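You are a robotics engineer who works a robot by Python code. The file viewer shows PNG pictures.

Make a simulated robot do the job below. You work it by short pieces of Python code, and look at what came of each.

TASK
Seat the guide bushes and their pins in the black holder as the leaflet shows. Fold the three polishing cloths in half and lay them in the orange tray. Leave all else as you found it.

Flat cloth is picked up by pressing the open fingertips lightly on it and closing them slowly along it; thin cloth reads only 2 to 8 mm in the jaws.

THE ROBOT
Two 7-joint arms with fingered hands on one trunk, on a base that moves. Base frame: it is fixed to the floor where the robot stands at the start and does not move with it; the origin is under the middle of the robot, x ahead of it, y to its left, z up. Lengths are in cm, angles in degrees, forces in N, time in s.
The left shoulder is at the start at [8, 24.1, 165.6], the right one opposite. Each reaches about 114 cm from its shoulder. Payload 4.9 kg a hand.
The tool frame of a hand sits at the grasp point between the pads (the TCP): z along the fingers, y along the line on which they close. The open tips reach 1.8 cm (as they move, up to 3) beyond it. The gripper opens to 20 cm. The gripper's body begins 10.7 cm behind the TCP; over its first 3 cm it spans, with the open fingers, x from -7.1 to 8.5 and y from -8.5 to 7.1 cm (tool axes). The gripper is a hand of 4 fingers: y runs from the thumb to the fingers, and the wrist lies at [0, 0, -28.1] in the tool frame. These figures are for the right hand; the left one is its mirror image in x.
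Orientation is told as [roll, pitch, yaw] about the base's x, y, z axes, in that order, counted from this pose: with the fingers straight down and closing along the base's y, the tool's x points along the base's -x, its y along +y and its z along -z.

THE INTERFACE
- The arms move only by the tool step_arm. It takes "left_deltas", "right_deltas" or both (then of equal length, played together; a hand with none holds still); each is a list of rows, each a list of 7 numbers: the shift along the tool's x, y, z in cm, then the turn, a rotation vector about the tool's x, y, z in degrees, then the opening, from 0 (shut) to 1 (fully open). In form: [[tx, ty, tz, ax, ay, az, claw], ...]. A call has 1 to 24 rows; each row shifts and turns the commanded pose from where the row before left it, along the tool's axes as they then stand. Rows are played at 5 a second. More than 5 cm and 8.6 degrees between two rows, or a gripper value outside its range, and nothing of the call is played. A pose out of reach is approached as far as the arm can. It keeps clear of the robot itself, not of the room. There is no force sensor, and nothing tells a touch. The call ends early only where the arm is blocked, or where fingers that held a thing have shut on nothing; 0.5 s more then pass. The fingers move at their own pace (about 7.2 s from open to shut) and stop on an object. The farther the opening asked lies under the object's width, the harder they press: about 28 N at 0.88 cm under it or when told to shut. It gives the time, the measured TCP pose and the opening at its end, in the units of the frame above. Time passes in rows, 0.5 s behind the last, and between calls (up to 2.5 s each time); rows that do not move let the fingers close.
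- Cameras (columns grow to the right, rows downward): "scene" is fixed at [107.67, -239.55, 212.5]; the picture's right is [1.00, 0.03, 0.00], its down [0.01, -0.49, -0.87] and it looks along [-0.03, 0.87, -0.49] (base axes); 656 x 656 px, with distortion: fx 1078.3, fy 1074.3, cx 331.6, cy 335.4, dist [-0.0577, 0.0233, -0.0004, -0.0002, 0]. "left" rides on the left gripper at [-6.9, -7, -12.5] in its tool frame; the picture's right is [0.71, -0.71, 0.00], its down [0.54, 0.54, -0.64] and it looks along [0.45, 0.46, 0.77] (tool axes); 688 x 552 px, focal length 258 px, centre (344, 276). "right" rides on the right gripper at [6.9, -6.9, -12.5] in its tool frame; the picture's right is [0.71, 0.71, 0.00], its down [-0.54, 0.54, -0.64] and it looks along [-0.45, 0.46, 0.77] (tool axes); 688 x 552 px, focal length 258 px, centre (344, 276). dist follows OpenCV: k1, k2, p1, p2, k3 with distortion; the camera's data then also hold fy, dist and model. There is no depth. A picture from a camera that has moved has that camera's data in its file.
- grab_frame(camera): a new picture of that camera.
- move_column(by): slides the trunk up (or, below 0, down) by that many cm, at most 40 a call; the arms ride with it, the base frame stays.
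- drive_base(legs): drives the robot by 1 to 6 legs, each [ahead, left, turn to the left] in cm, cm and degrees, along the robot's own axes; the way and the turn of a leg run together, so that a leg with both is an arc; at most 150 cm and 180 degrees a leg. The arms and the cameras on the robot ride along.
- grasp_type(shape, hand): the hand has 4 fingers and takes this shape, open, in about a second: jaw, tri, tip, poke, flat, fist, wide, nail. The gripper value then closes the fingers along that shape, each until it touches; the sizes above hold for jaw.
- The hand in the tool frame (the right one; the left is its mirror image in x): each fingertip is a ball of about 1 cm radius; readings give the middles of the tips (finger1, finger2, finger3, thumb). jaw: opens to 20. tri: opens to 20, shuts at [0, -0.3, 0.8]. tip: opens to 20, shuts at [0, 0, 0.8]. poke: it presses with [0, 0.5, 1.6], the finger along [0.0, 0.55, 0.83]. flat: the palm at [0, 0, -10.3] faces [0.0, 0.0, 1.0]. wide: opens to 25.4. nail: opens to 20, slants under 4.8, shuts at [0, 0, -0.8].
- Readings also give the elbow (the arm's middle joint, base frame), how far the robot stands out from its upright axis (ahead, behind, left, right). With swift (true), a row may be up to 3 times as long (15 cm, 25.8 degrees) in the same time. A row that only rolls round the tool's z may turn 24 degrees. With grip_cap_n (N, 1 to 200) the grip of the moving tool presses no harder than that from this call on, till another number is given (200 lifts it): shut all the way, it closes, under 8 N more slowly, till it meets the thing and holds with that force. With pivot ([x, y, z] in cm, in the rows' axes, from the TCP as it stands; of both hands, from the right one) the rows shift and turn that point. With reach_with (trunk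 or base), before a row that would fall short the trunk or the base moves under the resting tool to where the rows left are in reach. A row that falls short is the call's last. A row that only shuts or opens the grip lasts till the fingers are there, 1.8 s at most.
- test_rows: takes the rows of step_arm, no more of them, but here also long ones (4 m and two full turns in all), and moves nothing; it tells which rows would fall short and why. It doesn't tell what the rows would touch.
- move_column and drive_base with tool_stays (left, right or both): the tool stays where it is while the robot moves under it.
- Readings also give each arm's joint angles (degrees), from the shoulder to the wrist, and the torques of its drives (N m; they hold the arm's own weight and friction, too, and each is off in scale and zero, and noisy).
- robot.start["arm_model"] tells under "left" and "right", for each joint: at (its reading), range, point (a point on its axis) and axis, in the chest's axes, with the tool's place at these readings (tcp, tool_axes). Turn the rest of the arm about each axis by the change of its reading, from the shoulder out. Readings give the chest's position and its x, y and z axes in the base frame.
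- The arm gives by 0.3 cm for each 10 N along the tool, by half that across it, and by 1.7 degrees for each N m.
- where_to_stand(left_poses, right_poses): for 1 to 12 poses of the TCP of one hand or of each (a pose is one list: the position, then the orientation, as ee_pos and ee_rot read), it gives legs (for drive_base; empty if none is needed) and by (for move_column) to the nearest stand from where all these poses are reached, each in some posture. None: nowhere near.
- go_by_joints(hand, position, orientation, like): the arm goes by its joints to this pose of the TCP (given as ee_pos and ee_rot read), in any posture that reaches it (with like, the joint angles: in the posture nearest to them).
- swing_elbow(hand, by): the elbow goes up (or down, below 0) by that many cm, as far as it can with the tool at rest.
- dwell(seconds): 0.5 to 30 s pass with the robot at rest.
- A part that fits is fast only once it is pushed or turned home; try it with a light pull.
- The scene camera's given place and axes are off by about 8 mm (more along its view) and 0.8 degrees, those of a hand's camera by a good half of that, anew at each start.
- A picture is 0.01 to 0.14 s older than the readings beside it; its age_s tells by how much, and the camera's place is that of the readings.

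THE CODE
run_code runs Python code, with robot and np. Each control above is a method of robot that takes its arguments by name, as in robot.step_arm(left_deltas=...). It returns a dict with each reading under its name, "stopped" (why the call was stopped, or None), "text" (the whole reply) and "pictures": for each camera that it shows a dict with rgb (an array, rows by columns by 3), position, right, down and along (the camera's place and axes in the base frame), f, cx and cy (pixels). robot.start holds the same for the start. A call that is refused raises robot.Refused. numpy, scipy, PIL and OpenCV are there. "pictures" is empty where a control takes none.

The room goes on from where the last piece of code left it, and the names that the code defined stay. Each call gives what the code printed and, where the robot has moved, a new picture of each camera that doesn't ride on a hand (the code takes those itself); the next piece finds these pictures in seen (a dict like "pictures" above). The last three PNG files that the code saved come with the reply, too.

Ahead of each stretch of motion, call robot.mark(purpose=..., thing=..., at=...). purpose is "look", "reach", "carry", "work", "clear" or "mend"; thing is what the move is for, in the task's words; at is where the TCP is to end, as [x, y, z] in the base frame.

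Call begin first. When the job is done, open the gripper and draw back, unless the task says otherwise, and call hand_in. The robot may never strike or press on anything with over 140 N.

Request:
begin()

```text
The code runs in /workdir/runs/start0.
time: 0.0
left_ee_pos: [49.6, 3.31, 104.15]
left_ee_rot: [0.0, 0.1, 0.0]
left_finger_gap: 19.99
left_shape: jaw
left_fingertips: [[-10.94, 0.08, 0.86], [0.08, 11.03, 0.77], [10.98, -0.01, 0.79], [0.07, -10.94, 0.77]]
left_joint angles: [46.0, 33.8, -99.1, 108.9, 33.9, -100.6, 152.0]
left_joint torques: [-0.14, 14.34, 9.47, 12.82, -0.01, -0.02, -0.2]
left_elbow: [27.9, 38.8, 128.1]
right_ee_pos: [51.95, -46.2, 107.45]
right_ee_rot: [0.1, 0.1, 0.0]
right_finger_gap: 19.99
right_shape: jaw
right_fingertips: [[10.98, -0.01, 0.87], [0.05, 10.94, 0.84], [-10.93, 0.06, 0.89], [0.02, -11.0, 0.81]]
right_joint angles: [90.9, 48.2, -100.5, 108.2, 47.4, -94.4, -70.5]
right_joint torques: [2.0, 21.1, 10.53, 8.37, 0.08, -0.16, 0.07]
right_elbow: [11.5, -57.0, 135.3]
trunk travel left (down, up): [-67.4, 16.6]
robot x, y, heading: [0.36, -0.13, -0.2]
stands out: [64.0, 30.0, 47.0, 66.0]
chest position: [0.52, -0.24, 165.61]
chest axes: [[1.0, 0.0, -0.0031], [0.0, 1.0, 0.0015], [0.0031, -0.0015, 1.0]]
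at 0 s; pictures: scene
```

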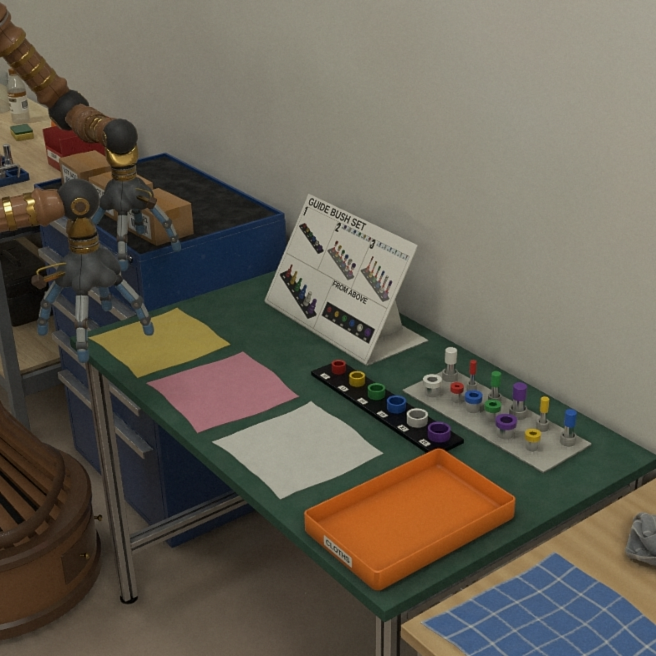

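```python
import numpy as np, cv2, json
from PIL import Image
print(robot.start.keys())
for k,v in robot.start.items():
    if k not in('pictures','text'): print(k, v)
P=robot.start['pictures']
for k,v in P.items(): print(k,{a:b for a,b in v.items() if a!='rgb'})
def save(p,name,crop=None,s=1):
    im=Image.fromarray(p['rgb'] if isinstance(p,dict) else p)
    if crop: im=im.crop(crop)
    if s!=1: im=im.resize((int(im.width*s),int(im.height*s)),Image.LANCZOS)
    im.save(name)
L=robot.grab_frame(camera='left');R=robot.grab_frame(camera='right')
print(L['text'])
l0=L['pictures']['left'];r0=R['pictures']['right'];s0=P['scene']
save(l0,'l.png',s=1.5);save(r0,'r.png',s=1.5);save(s0,'s.png',(250,180,450,380),5)
```

```text
dict_keys(['stopped', 'text', 'time', 'left_ee_pos', 'left_ee_rot', 'left_finger_gap', 'left_shape', 'left_fingertips', 'left_joint angles', 'left_joint torques', 'left_elbow', 'right_ee_pos', 'right_ee_rot', 'right_finger_gap', 'right_shape', 'right_fingertips', 'right_joint angles', 'right_joint torques', 'right_elbow', 'trunk travel left (down, up)', 'robot x, y, heading', 'stands out', 'chest position', 'chest axes', 'pictures', 'arm_model'])
stopped None
time 0.0
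left_ee_pos [49.6, 3.31, 104.15]
left_ee_rot [0.0, 0.1, 0.0]
left_finger_gap 19.99
left_shape jaw
left_fingertips [[-10.94, 0.08, 0.86], [0.08, 11.03, 0.77], [10.98, -0.01, 0.79], [0.07, -10.94, 0.77]]
left_joint angles [46.0, 33.8, -99.1, 108.9, 33.9, -100.6, 152.0]
left_joint torques [-0.14, 14.34, 9.47, 12.82, -0.01, -0.02, -0.2]
left_elbow [27.9, 38.8, 128.1]
right_ee_pos [51.95, -46.2, 107.45]
right_ee_rot [0.1, 0.1, 0.0]
right_finger_gap 19.99
right_shape jaw
right_fingertips [[10.98, -0.01, 0.87], [0.05, 10.94, 0.84], [-10.93, 0.06, 0.89], [0.02, -11.0, 0.81]]
right_joint angles [90.9, 48.2, -100.5, 108.2, 47.4, -94.4, -70.5]
right_joint torques [2.0, 21.1, 10.53, 8.37, 0.08, -0.16, 0.07]
right_elbow [11.5, -57.0, 135.3]
trunk travel left (down, up) [-67.4, 16.6]
robot x, y, heading [0.36, -0.13, -0.2]
stands out [64.0, 30.0, 47.0, 66.0]
chest position [0.52, -0.24, 165.61]
chest axes [[1.0, 0.0, -0.0031], [0.0, 1.0, 0.0015], [0.0031, -0.0015, 1.0]]
arm_model {'left': {'at': [46.03, 33.83, -99.11, 108.86, 33.94, -100.57, 152.0], 'range': [[-107.0, 107.0], [-66.0, 124.0], [-147.0, 147.0], [2.0, 147.0], [-164.0, 164.0], [-115.0, 115.0], [-172.0, 172.0]], 'point': [[7.45, 24.35, 11.03], [7.48, 24.34, 0.0], [12.7, 29.7, -11.13], [27.45, 38.97, -37.47], [35.89, 28.03, -38.35], [48.81, 3.68, -33.08], [48.85, 3.66, -40.08]], 'axis': [[-0.0031, 0.0015, 1.0], [0.7197, -0.6943, 0.0033], [-0.3892, -0.3995, 0.83], [-0.6817, -0.4811, -0.5512], [-0.4605, 0.8676, -0.1878], [-0.883, -0.4694, -0.0033], [-0.005, 0.0024, 1.0]], 'slides': [False, False, False, False, False, False, False], 'tcp': [48.95, 3.61, -61.15], 'tool_axes': [[-1.0, 0.0002, -0.005], [0.0002, 1.0, -0.0024], [0.005, -0.0024, -1.0]]}, 'right': {'at': [90.91, 48.25, -100.47, 108.2, 47.41, -94.41, -70.52], 'range':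 [[-107.0, 107.0], [-66.0, 124.0], [-147.0, 147.0], [2.0, 147.0], [-164.0, 164.0], [-115.0, 115.0], [-172.0, 172.0]], 'point': [[7.45, -23.83, 11.1], [7.48, -23.85, 0.07], [7.35, -33.87, -8.85], [11.12, -56.82, -30.21], [24.77, -55.22, -31.92], [51.14, -45.87, -29.62], [51.17, -45.87, -36.62]], 'axis': [[0.0031, -0.0015, -1.0], [-0.9999, 0.016, -0.0031], [-0.0098, -0.7469, -0.6648], [0.1689, -0.6566, 0.7351], [0.9394, 0.3331, 0.0816], [0.334, -0.9426, 0.0021], [0.0052, -0.0003, -1.0]], 'slides': [False, False, False, False, False, False, False], 'tcp': [51.28, -45.88, -57.69], 'tool_axes': [[-1.0, -0.0005, -0.0052], [-0.0005, 1.0, -0.0004], [0.0052, -0.0003, -1.0]]}}
scene {'position': array([ 107.67, -239.55,  212.5 ]), 'right': array([0.9995, 0.0307, 0.    ]), 'down': array([ 0.0149, -0.4855, -0.8741]), 'along': array([-0.0268,  0.8737, -0.4857]), 'f': 1078.3, 'cx': 331.6, 'cy': 335.4, 'fy': 1074.3, 'dist': array([-0.0577,  0.0233, -0.0004, -0.0002,  0.    ]), 'model': 'radial', 'age_s': 0.058}
right {'position': array([ 45.05, -53.28, 119.87]), 'right': array([-0.7072,  0.707 ,  0.0021]), 'down': array([0.5425, 0.5407, 0.643 ]), 'along': array([ 0.4535,  0.4557, -0.7659]), 'f': 258.2, 'cx': 344.0, 'cy': 276.0, 'age_s': 0.021}
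left {'position': array([ 56.58,  -3.66, 116.67]), 'right': array([-0.7075, -0.7067,  0.0017]), 'down': array([-0.5401,  0.5423,  0.6436]), 'along': array([-0.4557,  0.4545, -0.7653]), 'f': 258.2, 'cx': 344.0, 'cy': 276.0, 'age_s': 0.045}
taken
at 0 s; pictures: l.png, r.png, s.png
```

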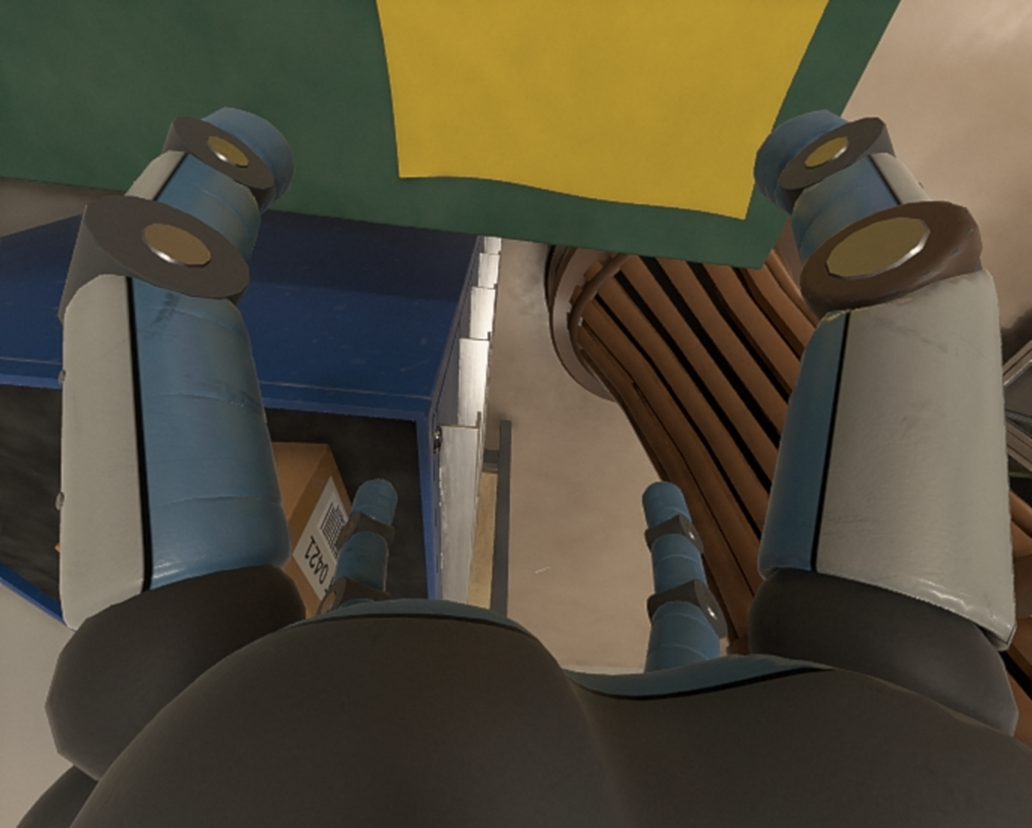

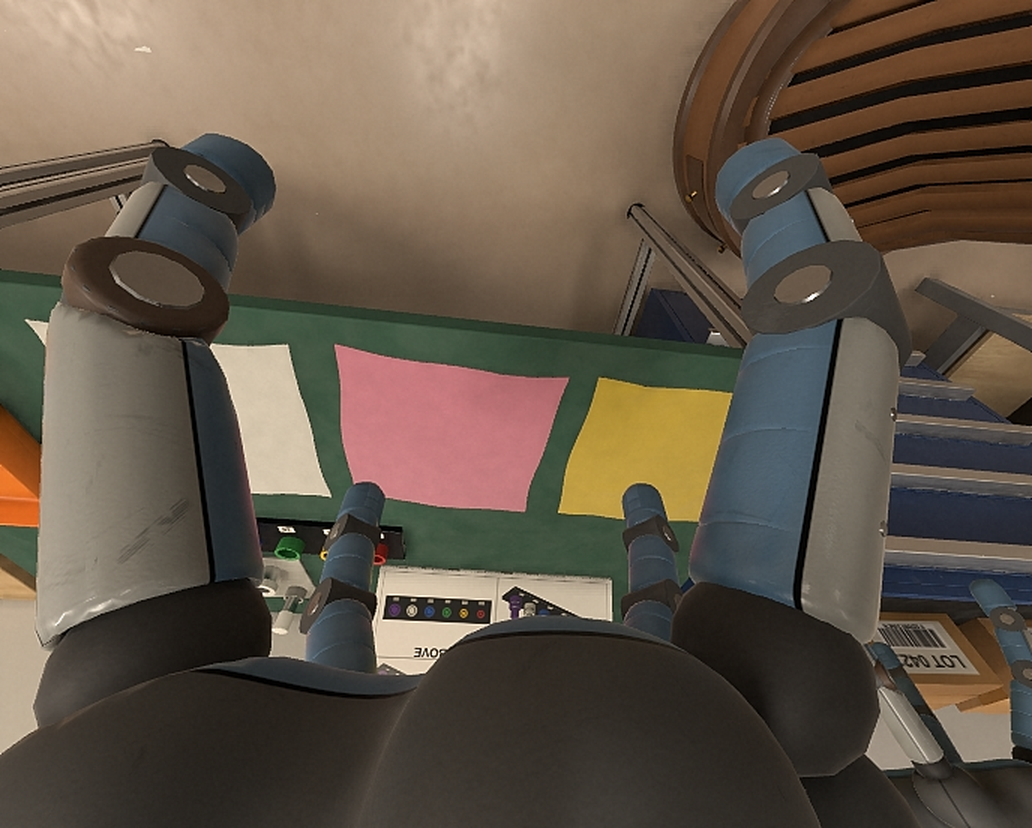

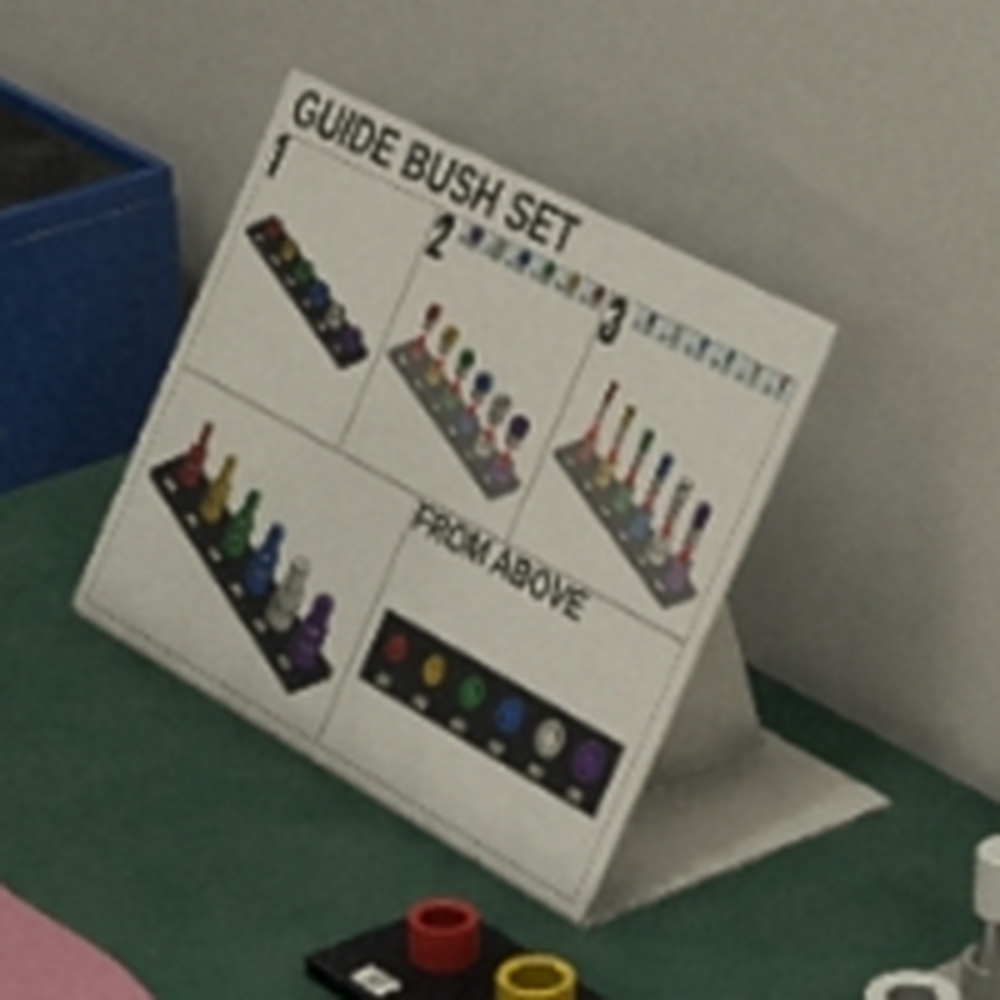

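```python
save(s0,'a.png',(390,330,610,480),5);save(s0,'b.png',(300,340,480,470),6);save(s0,'c.png',(60,280,660,640),2)
```

```text
at 0 s; pictures: a.png, b.png, c.png
```

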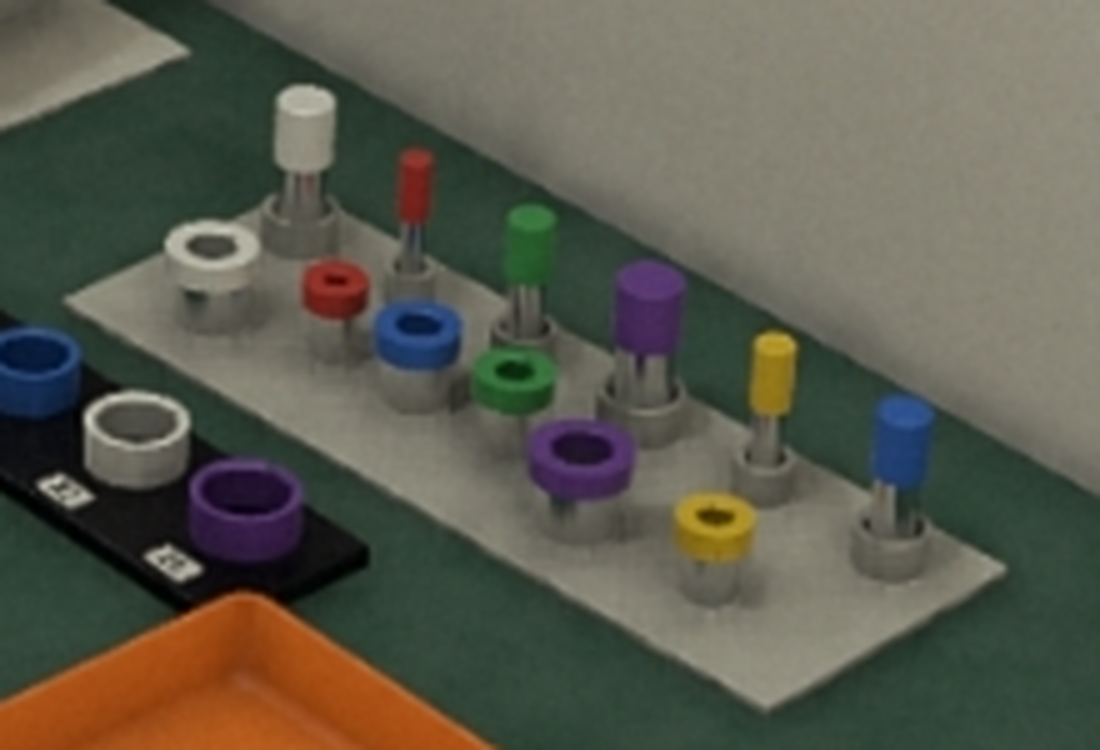

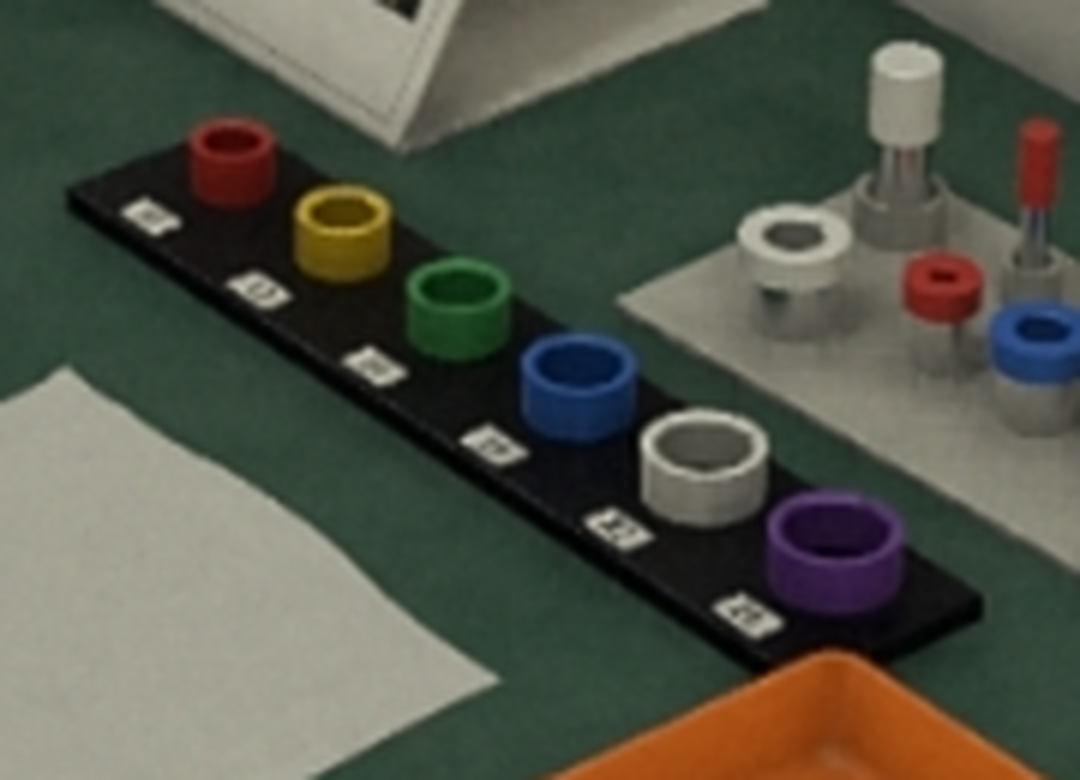

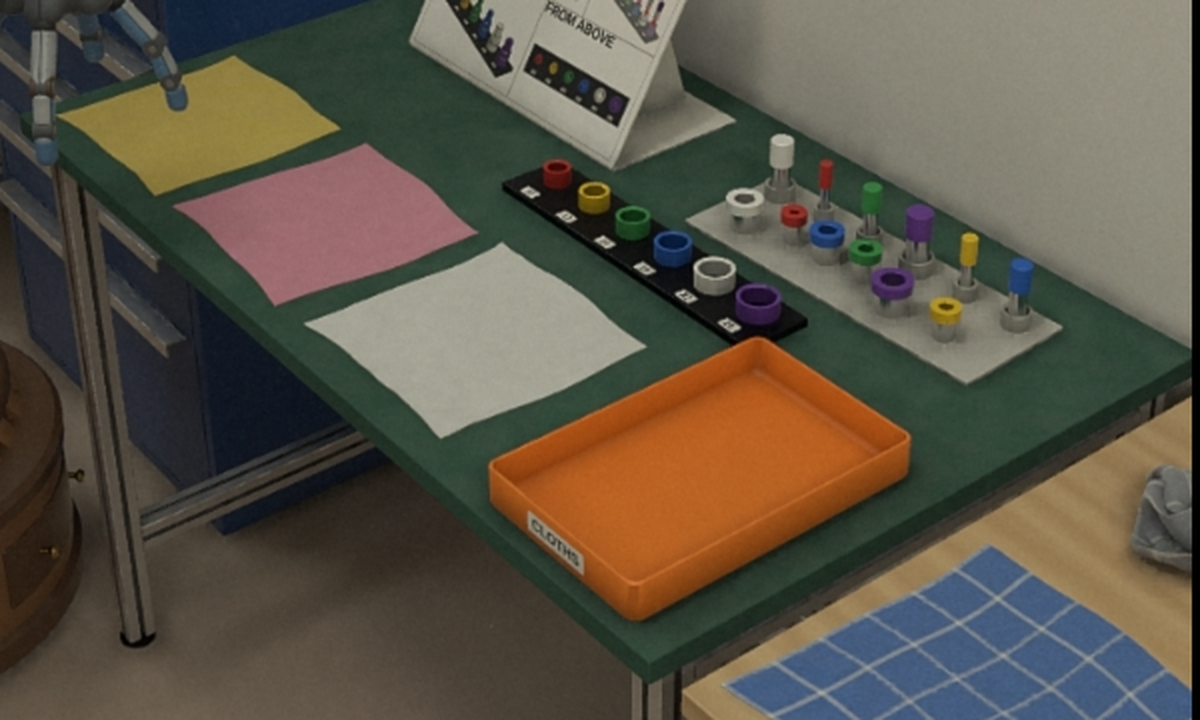

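```python
from scipy.spatial.transform import Rotation as Rot
from scipy.optimize import least_squares
np.set_printoptions(precision=2,suppress=True,linewidth=160)
def camK(p): return np.array([[p['f'],0,p['cx']],[0,p.get('fy',p['f']),p['cy']],[0,0,1.]])
def camR(p): return np.array([p['right'],p['down'],p['along']],float)
def ray(p,uv):
    d=p.get('dist',None)
    x=cv2.undistortPoints(np.array([[uv]],float),camK(p),None if d is None else np.array(d,float))[0,0]
    v=camR(p).T@np.array([x[0],x[1],1.]); return np.array(p['position'],float),v/np.linalg.norm(v)
def proj(p,X):
    X=np.atleast_2d(np.array(X,float)); Xc=(X-p['position'])@camR(p).T
    d=p.get('dist',None)
    uv,_=cv2.projectPoints(Xc,np.zeros(3),np.zeros(3),camK(p),None if d is None else np.array(d,float))
    return uv[:,0]
def onz(p,uv,z):
    o,v=ray(p,uv); return o+v*(z-o[2])/v[2]
def tri(obs):
    A=np.zeros((3,3));b=np.zeros(3)
    for p,uv in obs:
        o,v=ray(p,uv);M=np.eye(3)-np.outer(v,v);A+=M;b+=M@o
    X=np.linalg.solve(A,b)
    return X,[np.linalg.norm(np.cross(X-ray(p,uv)[0],ray(p,uv)[1])).round(2) for p,uv in obs]
c=lambda u,v:(60+u/2,280+v/2)
h=lambda u,v:(u/1.5,v/1.5)
for n,o in {'pink near-':[(s0,c(277,303)),(r0,h(335,345))],'pink near+':[(s0,c(175,208)),(r0,h(569,378))],'pink far+':[(s0,c(366,144)),(r0,h(526,511))],
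 'yel near-':[(s0,c(157,194)),(r0,h(598,378))],'yel far-':[(s0,c(341,128)),(r0,h(558,513))],'white near+':[(s0,c(306,325)),(r0,h(289,345))],'white far+':[(s0,c(502,243)),(r0,h(331,496))],
 'yel near+':[(s0,c(59,117)),(l0,h(746,219))],'yel far+':[(s0,c(235,57)),(l0,h(399,177))]}.items():
    print(n,*tri(o))
```

```text
pink near- [ 73.49 -51.87  84.02] [np.float64(0.44), np.float64(0.44)]
pink near+ [ 58.93 -30.58  82.72] [np.float64(0.11), np.float64(0.11)]
pink far+ [ 79.55 -16.45  83.44] [np.float64(0.09), np.float64(0.09)]
yel near- [ 56.45 -28.47  83.22] [np.float64(0.18), np.float64(0.18)]
yel far- [ 76.16 -12.8   83.61] [np.float64(0.02), np.float64(0.02)]
white near+ [ 77.06 -55.36  83.77] [np.float64(0.36), np.float64(0.36)]
white far+ [ 96.84 -39.82  84.26] [np.float64(0.42), np.float64(0.42)]
yel near+ [ 39.95 -10.69  84.02] [np.float64(1.3), np.float64(1.3)]
yel far+ [59.67  6.26 83.01] [np.float64(0.54), np.float64(0.54)]
at 0 s; pictures: none, as the robot has not moved
```

```python
ZT=83.5
pts={'tab near+':c(48,118),'tab near-':c(650,662),'tab far-':(662,456),
'holder n+':c(503,184),'holder f-':c(807,318),
'mat n+':c(686,220),'mat n-':c(967,382),'mat f-':c(1062,326),
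'white n-':c(443,437),'white f-':c(646,345),'white n+':c(306,325),'white f+':c(502,243),
'leaf n+':c(410,42),'leaf n-':c(617,167),'leaf f-':c(736,120),'tray n- bot':c(638,617),'tray n+ bot':c(492,503),'tray f- bot':c(908,472)}
for k,v in pts.items(): print(k,onz(s0,v,ZT))
def ortho(p,z,x0,x1,y0,y1,res=8,o=None,ang=0):
    # image: columns = along u axis; rows = -v axis
    us=np.arange(x0,x1,1/res);vs=np.arange(y1,y0,-1/res)
    U,V=np.meshgrid(us,vs)
    ca,sa=np.cos(np.radians(ang)),np.sin(np.radians(ang))
    o=np.zeros(2) if o is None else o
    X=np.stack([o[0]+U*ca-V*sa,o[1]+U*sa+V*ca,np.full_like(U,z)],-1).reshape(-1,3)
    uv=proj(p,X).reshape(U.shape+(2,)).astype(np.float32)
    dep=((X-p['position'])@np.array(p['along'])).reshape(U.shape)
    uv[dep<=0]=-100
    return cv2.remap(p['rgb'],uv[...,0],uv[...,1],cv2.INTER_CUBIC)
im=ortho(s0,ZT,-40,200,-150,60,5)
for x in range(-40,200,20): cv2.line(im,((x+40)*5,0),((x+40)*5,im.shape[0]),(255,255,255),1); cv2.putText(im,str(x),((x+40)*5,15),0,0.5,(255,255,0),1)
for y in range(-140,60,20): cv2.line(im,(0,(60-y)*5),(im.shape[1],(60-y)*5),(255,255,255),1); cv2.putText(im,str(y),(0,(60-y)*5),0,0.5,(255,255,0),1)
save(im,'a.png')
```

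```text
tab near+ [ 39.85 -11.2   83.5 ]
tab near- [ 112.52 -103.42   83.5 ]
tab far- [170.14 -56.73  83.5 ]
holder n+ [ 96.43 -25.19  83.5 ]
holder f- [129.64 -51.62  83.5 ]
mat n+ [117.45 -32.47  83.5 ]
mat n- [144.91 -62.57  83.5 ]
mat f- [156.27 -52.38  83.5 ]
white n- [ 92.86 -73.05  83.5 ]
white f- [112.67 -57.02  83.5 ]
white n+ [ 77.19 -54.51  83.5 ]
white f+ [ 96.91 -37.92  83.5 ]
leaf n+ [82.58 10.54 83.5 ]
leaf n- [109.65 -20.89  83.5 ]
leaf f- [124.19  -9.1   83.5 ]
tray n- bot [111.55 -97.9   83.5 ]
tray n+ bot [ 98.11 -82.86  83.5 ]
tray f- bot [137.29 -77.17  83.5 ]
at 0 s; pictures: a.png
```

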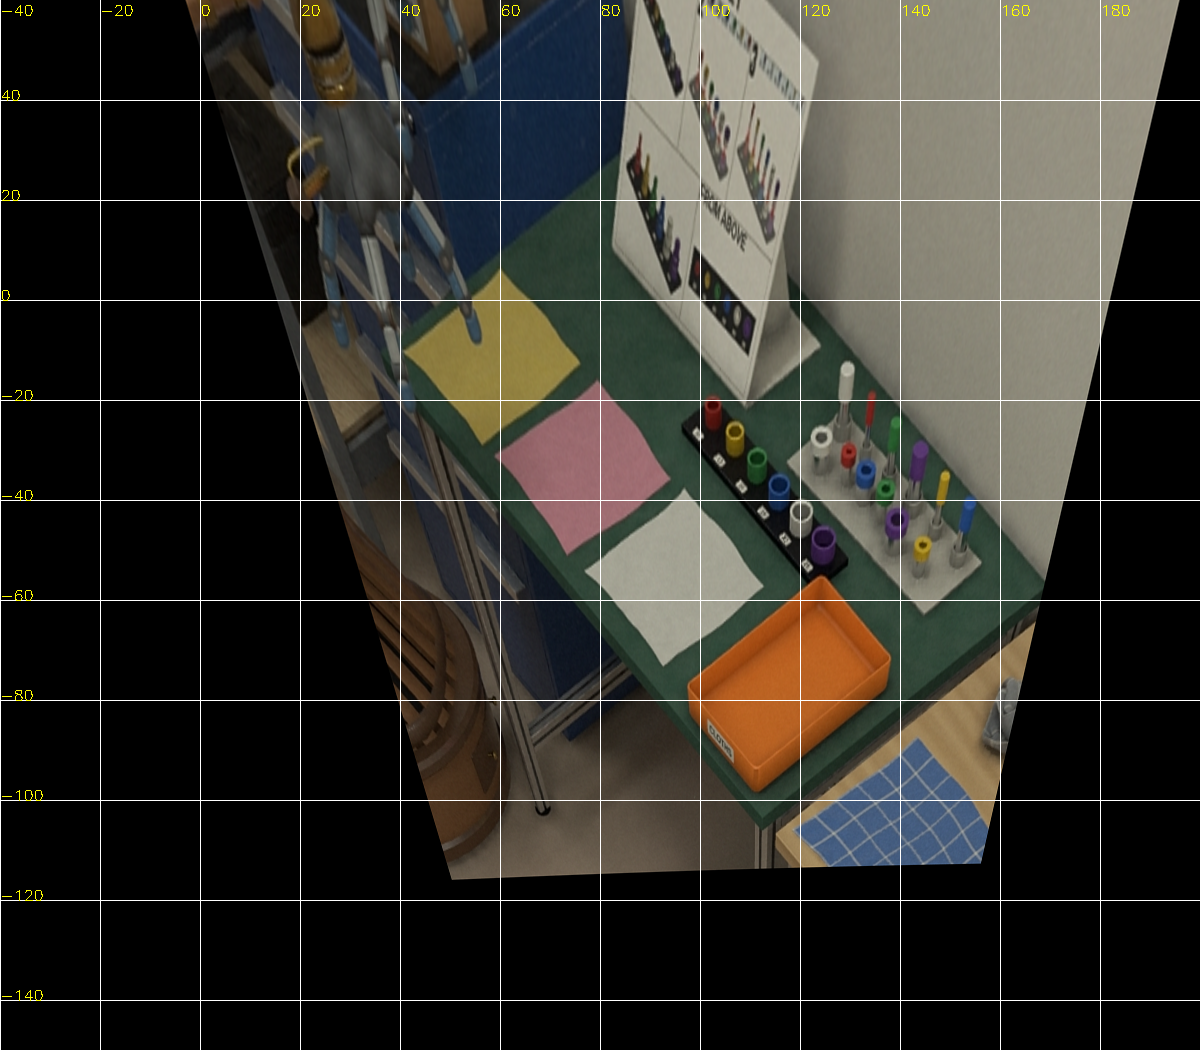

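```python
def axdist(p,uv,c0=(0.36,-0.13)):
    o,v=ray(p,uv); t=-np.dot(o[:2]-c0,v[:2])/np.dot(v[:2],v[:2]); X=o+t*v; return np.linalg.norm(X[:2]-c0).round(1),X[2].round(1)
for uv in [(545,285),(580,370),(617,402),(640,440),(660,480),(700,570),(735,650)]: print('L',uv,axdist(l0,h(*uv)))
for uv in [(675,150),(720,245),(900,250),(960,245),(1030,240)]: print('R',uv,axdist(r0,h(*uv)))
for uv in [(101,560),(90,490),(60,465),(30,440),(10,415),(0,402)]: print('S',uv,axdist(s0,uv))
TH=38.5
O=np.array([112.5,-103.4]);A=np.array([np.cos(np.radians(TH)),np.sin(np.radians(TH))]);B=np.array([-A[1],A[0]])
def toT(X): X=np.array(X,float); d=X[...,:2]-O; return np.concatenate([np.stack([d@A,d@B],-1),X[...,2:]],-1)
def toW(T): T=np.array(T,float); return np.concatenate([O+T[...,0:1]*A+T[...,1:2]*B,T[...,2:]],-1)
for k,v in pts.items(): print(k,toT(onz(s0,v,ZT)))
print('robot',toT([0.36,-0.13]))
print('edge r0',[toT(onz(r0,h(*uv),ZT)) for uv in [(0,270),(400,312),(740,348)]])
print('legs',toT(onz(r0,h(636,210),0)),toT(onz(r0,h(160,143),0)),toT(onz(s0,(129,600),0)))
a_=lambda u,v:(390+u/5,330+v/5)
b_=lambda u,v:(300+u/6,340+v/6)
for n,uv in dict(w=(300,238),r=(408,292),g=(523,360),p=(640,422),y=(763,488),b=(890,560)).items(): print('pin base',n,toT(onz(s0,a_(*uv),ZT+.2)))
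for n,uv in dict(w=(212,312),r=(334,350),b=(417,392),g=(513,440),p=(578,520),y=(710,587)).items(): print('bush base',n,toT(onz(s0,a_(*uv),ZT+.2)))
for n,uv in dict(r=(233,185),y=(342,257),g=(458,333),b=(578,413),w=(703,495),p=(835,582)).items(): print('sock base',n,toT(onz(s0,b_(*uv),ZT+.8)))
save(s0,'a.png',(0,0,250,656),1.7)
save(r0,'b.png',(150,330,450,470),4)
```

```text
L (545, 285) (np.float64(28.4), np.float64(-3.6))
L (580, 370) (np.float64(23.6), np.float64(42.9))
L (617, 402) (np.float64(17.9), np.float64(54.4))
L (640, 440) (np.float64(16.1), np.float64(65.8))
L (660, 480) (np.float64(15.3), np.float64(75.3))
L (700, 570) (np.float64(14.5), np.float64(90.8))
L (735, 650) (np.float64(14.0), np.float64(100.4))
R (675, 150) (np.float64(13.7), np.float64(-70.5))
R (720, 245) (np.float64(29.7), np.float64(12.7))
R (900, 250) (np.float64(15.4), np.float64(52.6))
R (960, 245) (np.float64(12.2), np.float64(59.8))
R (1030, 240) (np.float64(9.3), np.float64(66.7))
S (101, 560) (np.float64(31.2), np.float64(-5.1))
S (90, 490) (np.float64(30.9), np.float64(21.5))
S (60, 465) (np.float64(23.5), np.float64(31.4))
S (30, 440) (np.float64(16.5), np.float64(41.2))
S (10, 415) (np.float64(12.4), np.float64(50.3))
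S (0, 402) (np.float64(10.4), np.float64(54.9))
tab near+ [  0.54 117.38  83.5 ]
tab near- [ 0.   -0.03 83.5 ]
tab far- [74.16  0.64 83.5 ]
holder n+ [36.11 71.21 83.5 ]
holder f- [45.64 29.85 83.5 ]
mat n+ [48.03 52.43 83.5 ]
mat n- [50.78 11.78 83.5 ]
mat f- [66.02 12.68 83.5 ]
white n- [ 3.52 35.98 83.5 ]
white f- [29.   36.19 83.5 ]
white n+ [ 2.8  60.24 83.5 ]
white f+ [28.56 60.94 83.5 ]
leaf n+ [ 47.51 107.8   83.5 ]
leaf n- [49.13 66.35 83.5 ]
leaf f- [67.85 66.52 83.5 ]
tray n- bot [ 2.68  4.9  83.5 ]
tray n+ bot [ 1.52 25.03 83.5 ]
tray f- bot [35.73  5.1  83.5 ]
robot [-23.47 150.63]
edge r0 [array([-3.3 , 34.98, 83.5 ]), array([-3.24, 71.66, 83.5 ]), array([ -3.14, 107.6 ,  83.5 ])]
legs [  0.41 117.82   0.  ] [-0.9  -7.25  0.  ] [  2.12 113.44  -0.  ]
pin base w [59.95 49.86 83.7 ]
pin base r [60.68 43.42 83.7 ]
pin base g [60.83 36.16 83.7 ]
pin base p [61.38 29.47 83.7 ]
pin base y [61.9  22.64 83.7 ]
pin base b [62.19 15.66 83.7 ]
bush base w [52.45 47.45 83.7 ]
bush base r [54.68 41.8  83.7 ]
bush base b [55.26 37.07 83.7 ]
bush base g [55.95 31.77 83.7 ]
bush base p [53.84 25.66 83.7 ]
bush base y [54.72 18.82 83.7 ]
sock base r [40.7  66.78 84.3 ]
sock base y [40.8  60.08 84.3 ]
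sock base g [40.93 53.24 84.3 ]
sock base b [41.   46.37 84.3 ]
sock base w [41.13 39.56 84.3 ]
sock base p [41.24 32.63 84.3 ]
at 0 s; pictures: a.png, b.png
```

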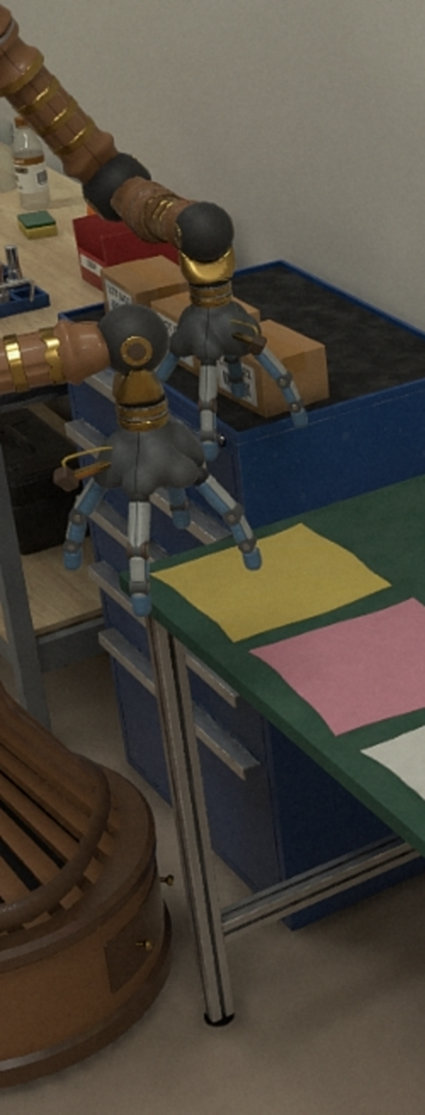

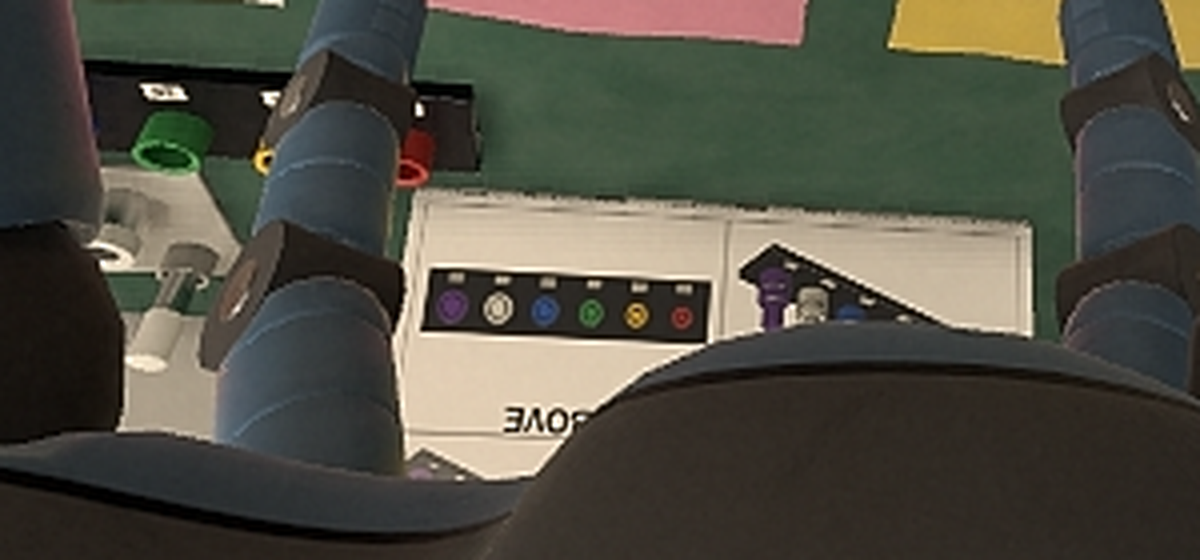

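```python
AM=robot.start['arm_model']
R0=np.diag([-1.,1,-1])
def eul2R(e): return Rot.from_euler('xyz',e,degrees=True).as_matrix()@R0
def R2eul(R): return Rot.from_matrix(R@R0.T).as_euler('xyz',degrees=True)
def fk(hand,q):
    m=AM[hand];R=np.eye(3);t=np.zeros(3);pts=[]
    for i in range(7):
        p=np.array(m['point'][i]);ax=np.array(m['axis'][i]);ax=ax/np.linalg.norm(ax)
        pts.append(R@p+t)
        Ri=Rot.from_rotvec(ax*np.radians(q[i]-m['at'][i])).as_matrix()
        t=R@(p-Ri@p)+t;R=R@Ri
    return R@np.array(m['tcp'])+t,R@np.array(m['tool_axes']).T,np.array(pts)
def ik(hand,pos,Rw,chest,head,q0=None):
    Rc=Rot.from_euler('z',head,degrees=True).as_matrix()
    p=Rc.T@(np.array(pos)-chest);Rt=Rc.T@Rw
    m=AM[hand];lo,hi=np.array(m['range']).T
    q0=np.array(m['at'] if q0 is None else q0,float)
    def f(q):
        x,R,_=fk(hand,q);return np.r_[x-p,30*Rot.from_matrix(R@Rt.T).as_rotvec(),0.002*(q-q0)]
    r=least_squares(f,np.clip(q0,lo+1,hi-1),bounds=(lo,hi))
    return r.x,np.linalg.norm(r.fun[:6]),(Rc@fk(hand,r.x)[2].T).T+chest
for ra,rb,cz in [(-24,58,135),(-24,58,125),(-22,55,135)]:
    ch=np.r_[toW([ra,rb]),cz];print(ra,rb,cz)
    for T in [(62.2,15.7,90),(62.2,15.7,100),(60,50,90),(54.7,18.8,86),(40.7,66.8,88),(41,32,88)]:
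        q,e,pp=ik('right',toW(T),eul2R([0,0,TH-45]),ch,TH);print(T,q.round(0),round(e,2),toT(pp[3]))
poses=[list(toW(T))+[0,0,TH-45] for T in [(62.2,15.7,90),(62.2,15.7,100),(60,50,90),(54.7,18.8,86),(40.7,66.8,88),(41,32,88)]]
print(robot.where_to_stand(right_poses=[[float(x) for x in p] for p in poses])['text'])
```

```text
-24 58 135
(62.2, 15.7, 90) [ 34.  71. -74.  45.  65. -88. -37.] 0.0 [ 20.92  13.35 121.53]
(62.2, 15.7, 100) [ 36.  76. -71.  51.  67. -95. -34.] 0.0 [ 21.01  11.31 125.72]
(60, 50, 90) [ 14.  68. -73.  56.  62. -91.  -7.] 0.0 [ 25.08  27.63 119.43]
(54.7, 18.8, 86) [ 45.  61. -75.  68.  58. -92. -26.] 0.0 [ 14.45   8.75 114.74]
(40.7, 66.8, 88) [  11.   55.  -73.   86.   53. -102.   21.] 0.0 [ 20.76  30.89 110.22]
(41, 32, 88) [  52.   48.  -77.  102.   50. -108.   -7.] 0.0 [  7.47   9.74 105.98]
-24 58 125
(62.2, 15.7, 90) [ 36.  76. -71.  51.  67. -95. -34.] 0.0 [ 21.01  11.31 115.72]
(62.2, 15.7, 100) [  36.   83.  -69.   52.   71. -102.  -33.] 0.0 [ 21.63  10.81 120.9 ]
(60, 50, 90) [ 16.  74. -70.  61.  66. -98.  -5.] 0.0 [ 26.26  26.23 113.88]
(54.7, 18.8, 86) [  46.   67.  -72.   74.   63. -100.  -23.] 0.0 [ 15.3    6.84 108.98]
(40.7, 66.8, 88) [  11.   62.  -70.   90.   61. -108.   25.] 0.0 [ 23.73  30.46 105.46]
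(41, 32, 88) [  50.   57.  -73.  106.   60. -113.   -0.] 0.0 [ 10.89   7.41 101.59]
-22 55 135
(62.2, 15.7, 90) [ 37.  68. -74.  55.  63. -90. -30.] 0.0 [ 21.31   8.85 119.69]
(62.2, 15.7, 100) [ 39.  74. -71.  60.  66. -98. -28.] 0.0 [ 21.8    7.13 124.06]
(60, 50, 90) [ 14.  67. -73.  60.  61. -92.  -3.] 0.0 [ 26.8   25.12 118.53]
(54.7, 18.8, 86) [ 46.  59. -75.  75.  56. -94. -22.] 0.0 [ 15.33   5.75 113.14]
(40.7, 66.8, 88) [   8.   54.  -73.   86.   52. -102.   24.] 0.0 [ 22.76  29.88 110.05]
(41, 32, 88) [  51.   46.  -77.  106.   48. -110.   -4.] 0.0 [  9.08   8.11 104.59]
legs: [[67.5, -52.5, 0.0], [0.0, 0.0, 30.0]]
by: -50.0
at 0 s; pictures: scene
```

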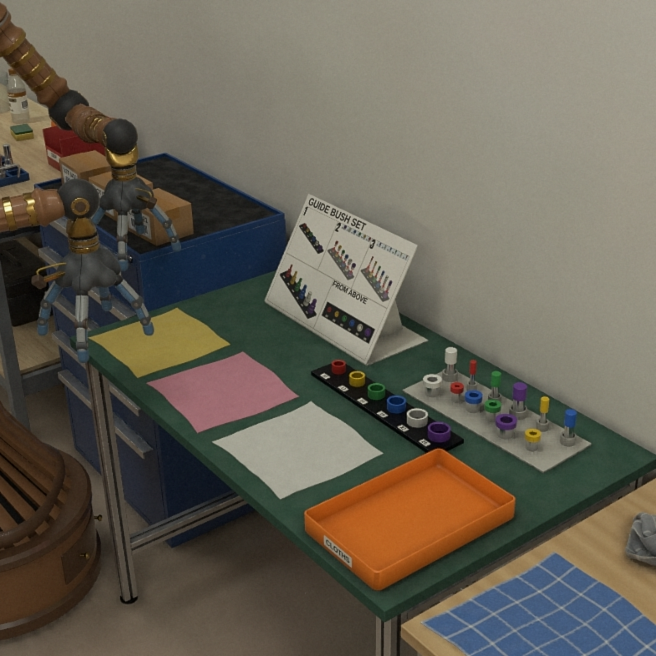

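```python
tgt=toW([-38,58]);st=np.array([0.36+2,-0.13-33])
d=tgt-st;th=np.radians(TH+0.2)
V=np.array([[np.sin(th),-(1-np.cos(th))],[1-np.cos(th),np.sin(th)]])/th
u=np.linalg.solve(V,Rot.from_euler('z',0.2,degrees=True).as_matrix()[:2,:2]@d);print(tgt,u)
robot.mark(purpose='reach',thing='guide bushes',at=[float(x) for x in toW([14,12,107])])
r=robot.drive_base(legs=[[2,-33,0],[float(u[0]),float(u[1]),TH+0.2]])
print(r['text']);print(toT(r['robot x, y, heading'][:2]))
l1=robot.grab_frame(camera='left')['pictures']['left'];r1=robot.grab_frame(camera='right')['pictures']['right']
save(l1,'l.png',s=1.5);save(r1,'r.png',s=1.5)
```

```text
[ 46.66 -81.66] [ 26.42 -61.54]
time: 6.6
left_ee_pos: [83.69, -49.13, 104.12]
left_ee_rot: [0.1, 0.2, 37.1]
left_finger_gap: 19.99
left_shape: jaw
left_fingertips: [[-10.94, 0.08, 0.86], [0.08, 11.03, 0.77], [10.98, -0.01, 0.79], [0.07, -10.94, 0.77]]
left_joint angles: [45.9, 33.8, -99.0, 108.8, 34.0, -100.7, 152.0]
left_joint torques: [-0.28, 14.47, 9.14, 13.13, -0.1, -0.04, -0.17]
left_elbow: [44.9, -34.0, 128.1]
right_ee_pos: [115.47, -87.17, 107.38]
right_ee_rot: [0.3, 0.2, 37.1]
right_finger_gap: 19.99
right_shape: jaw
right_fingertips: [[10.98, -0.01, 0.87], [0.05, 10.94, 0.84], [-10.93, 0.06, 0.89], [0.02, -11.0, 0.81]]
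right_joint angles: [90.8, 48.3, -100.4, 108.1, 47.5, -94.4, -70.6]
right_joint torques: [2.28, 21.37, 11.02, 9.08, -0.14, -0.27, 0.06]
right_elbow: [89.7, -120.1, 135.3]
trunk travel left (down, up): [-67.4, 16.6]
robot x, y, heading: [46.37, -81.56, 37.0]
stands out: [64.0, 30.0, 47.0, 66.0]
chest position: [46.72, -81.56, 165.61]
chest axes: [[0.7974, 0.6034, -0.0035], [-0.6034, 0.7974, 0.0019], [0.004, 0.0006, 1.0]]
[-38.16  58.26]
at 7 s; pictures: scene, l.png, r.png
```

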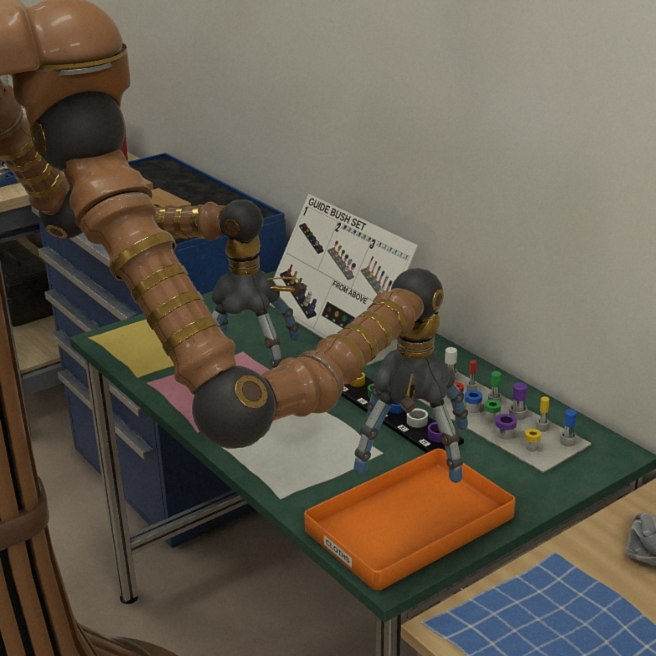

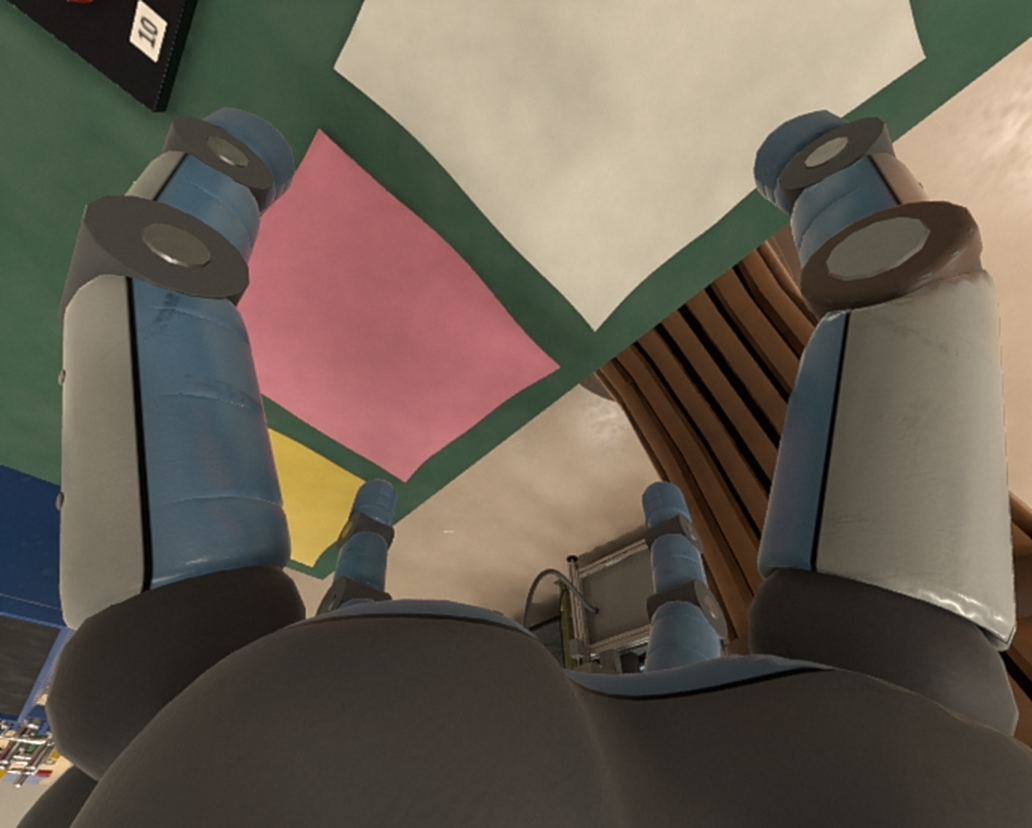

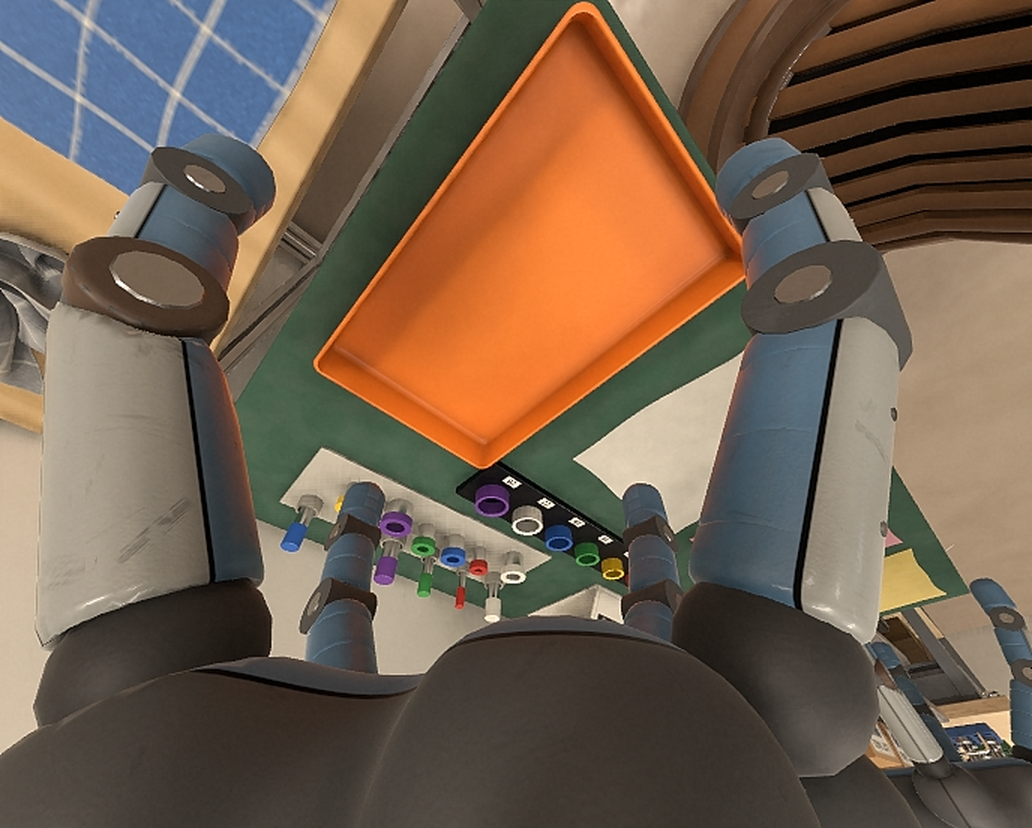

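```python
s1=seen['scene'];c0=np.array(r['robot x, y, heading'][:2])
for uv in [(2,280),(15,350),(30,430),(42,490),(48,515),(52,560),(65,600),(85,635)]: print('S',uv,axdist(s1,uv,c0))
print('edge l1',[toT(onz(l1,h(*uv),ZT)) for uv in [(1030,37),(770,238),(580,385),(400,520)]])
for n,o in {'white near+':[(s0,c(306,325)),(r0,h(289,345)),(l1,h(596,331))],'white far+':[(s0,c(502,243)),(r0,h(331,496)),(l1,h(334,68))],
 'pink near-':[(s0,c(277,303)),(r0,h(335,345)),(l1,h(560,367))],'pink near+':[(s0,c(175,208)),(r0,h(569,378)),(l1,h(405,483))],
 'white far-':[(s0,c(646,345)),(r1,h(573,458))],'mat n-':[(s0,c(967,382)),(r1,h(322,447))],'mat f-':[(s0,c(1062,326)),(r1,h(279,501))],'mat n+':[(s0,c(686,220)),(r1,h(552,558))]}.items():
    X,e=tri(o);print(n,toT(X),e)
print('wall',[toT(onz(r1,h(*uv),ZT)) for uv in [(260,520),(440,592)]])
```

```text
S (2, 280) (np.float64(1.7), np.float64(134.0))
S (15, 350) (np.float64(2.0), np.float64(120.5))
S (30, 430) (np.float64(2.3), np.float64(103.7))
S (42, 490) (np.float64(2.6), np.float64(90.2))
S (48, 515) (np.float64(2.9), np.float64(84.2))
S (52, 560) (np.float64(2.3), np.float64(73.2))
S (65, 600) (np.float64(3.5), np.float64(62.5))
S (85, 635) (np.float64(6.2), np.float64(52.2))
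edge l1 [array([-3.29, 29.73, 83.5 ]), array([-3.35, 45.81, 83.5 ]), array([-3.43, 65.95, 83.5 ]), array([-2.99, 99.76, 83.5 ])]
white near+ [ 1.59 59.98 84.43] [np.float64(0.98), np.float64(0.26), np.float64(0.86)]
white far+ [27.04 59.83 84.38] [np.float64(0.63), np.float64(0.45), np.float64(0.58)]
pink near- [ 1.06 64.84 84.66] [np.float64(0.91), np.float64(0.38), np.float64(0.73)]
pink near+ [ 2.33 89.69 84.42] [np.float64(1.15), np.float64(0.28), np.float64(0.99)]
white far- [25.   31.89 87.83] [np.float64(0.33), np.float64(0.33)]
mat n- [48.89 10.5  84.33] [np.float64(0.68), np.float64(0.68)]
mat f- [63.94 11.17 84.35] [np.float64(0.72), np.float64(0.72)]
mat n+ [46.29 51.2  84.64] [np.float64(0.51), np.float64(0.51)]
wall [array([70.84, 10.79, 83.5 ]), array([71.06, 46.01, 83.5 ])]
at 7 s; pictures: none, as the robot has not moved
```

```python
ZT=84.3
robot.mark(purpose='reach',thing='guide bushes',at=[float(x) for x in toW([29,10,107.4])])
r=robot.drive_base(legs=[[15,0,0]])
print(r['stopped'],toT(r['robot x, y, heading'][:2]))
r=robot.move_column(by=-25,tool_stays='both')
print(r['text'])
ST=r
VIEWS=[]
def grab(cam,tag=''):
    g=robot.grab_frame(camera=cam);p=g['pictures'][cam];p['tag']=tag;p['cam']=cam
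    if cam!='scene':
        p['tp']=np.array(g.get(cam+'_ee_pos',ST[cam+'_ee_pos']));p['tR']=eul2R(g.get(cam+'_ee_rot',ST[cam+'_ee_rot']));p['tips']=np.array(ST[cam+'_fingertips'])
    VIEWS.append(p);return p
r2=grab('right','r2');l2=grab('left','l2')
print(robot.grab_frame(camera='right').keys())
save(r2,'r.png',s=1.5)
print(toT(r['left_ee_pos']),toT(r['right_ee_pos']))
```

```text
None [-23.73  58.1 ]
time: 12.6
left_ee_pos: [95.44, -40.08, 104.21]
left_ee_rot: [0.1, 0.1, 37.2]
left_finger_gap: 19.99
left_shape: jaw
left_fingertips: [[-10.94, 0.08, 0.86], [0.08, 11.03, 0.77], [10.98, -0.01, 0.79], [0.07, -10.94, 0.77]]
left_joint angles: [34.3, 51.4, -83.1, 124.5, 59.2, -115.5, 170.6]
left_joint torques: [-0.14, 21.87, 12.21, 8.16, -0.13, 0.16, -0.26]
left_elbow: [64.89, -16.5, 116.6]
left hand out of reach, approached as far as the arm can: row 1
right_ee_pos: [127.25, -78.07, 107.47]
right_ee_rot: [0.2, 0.1, 37.3]
right_finger_gap: 19.99
right_shape: jaw
right_fingertips: [[10.98, -0.01, 0.87], [0.05, 10.94, 0.84], [-10.93, 0.06, 0.89], [0.02, -11.0, 0.81]]
right_joint angles: [84.0, 58.2, -80.5, 121.3, 65.9, -113.0, -60.5]
right_joint torques: [2.56, 24.83, 11.34, 4.42, 0.01, -0.06, 0.03]
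right_elbow: [108.1, -112.3, 121.1]
trunk travel left (down, up): [-45.9, 38.1]
robot x, y, heading: [57.74, -72.71, 37.3]
stands out: [64.0, 30.0, 49.0, 71.0]
chest position: [58.49, -72.55, 144.08]
chest axes: [[0.7968, 0.6042, -0.0037], [-0.6042, 0.7968, 0.0016], [0.0039, 0.001, 1.0]]
dict_keys(['stopped', 'text', 'taken', 'pictures'])
[ 26.07  60.17 104.21] [ 27.31  10.64 107.47]
at 13 s; pictures: scene, r.png
```

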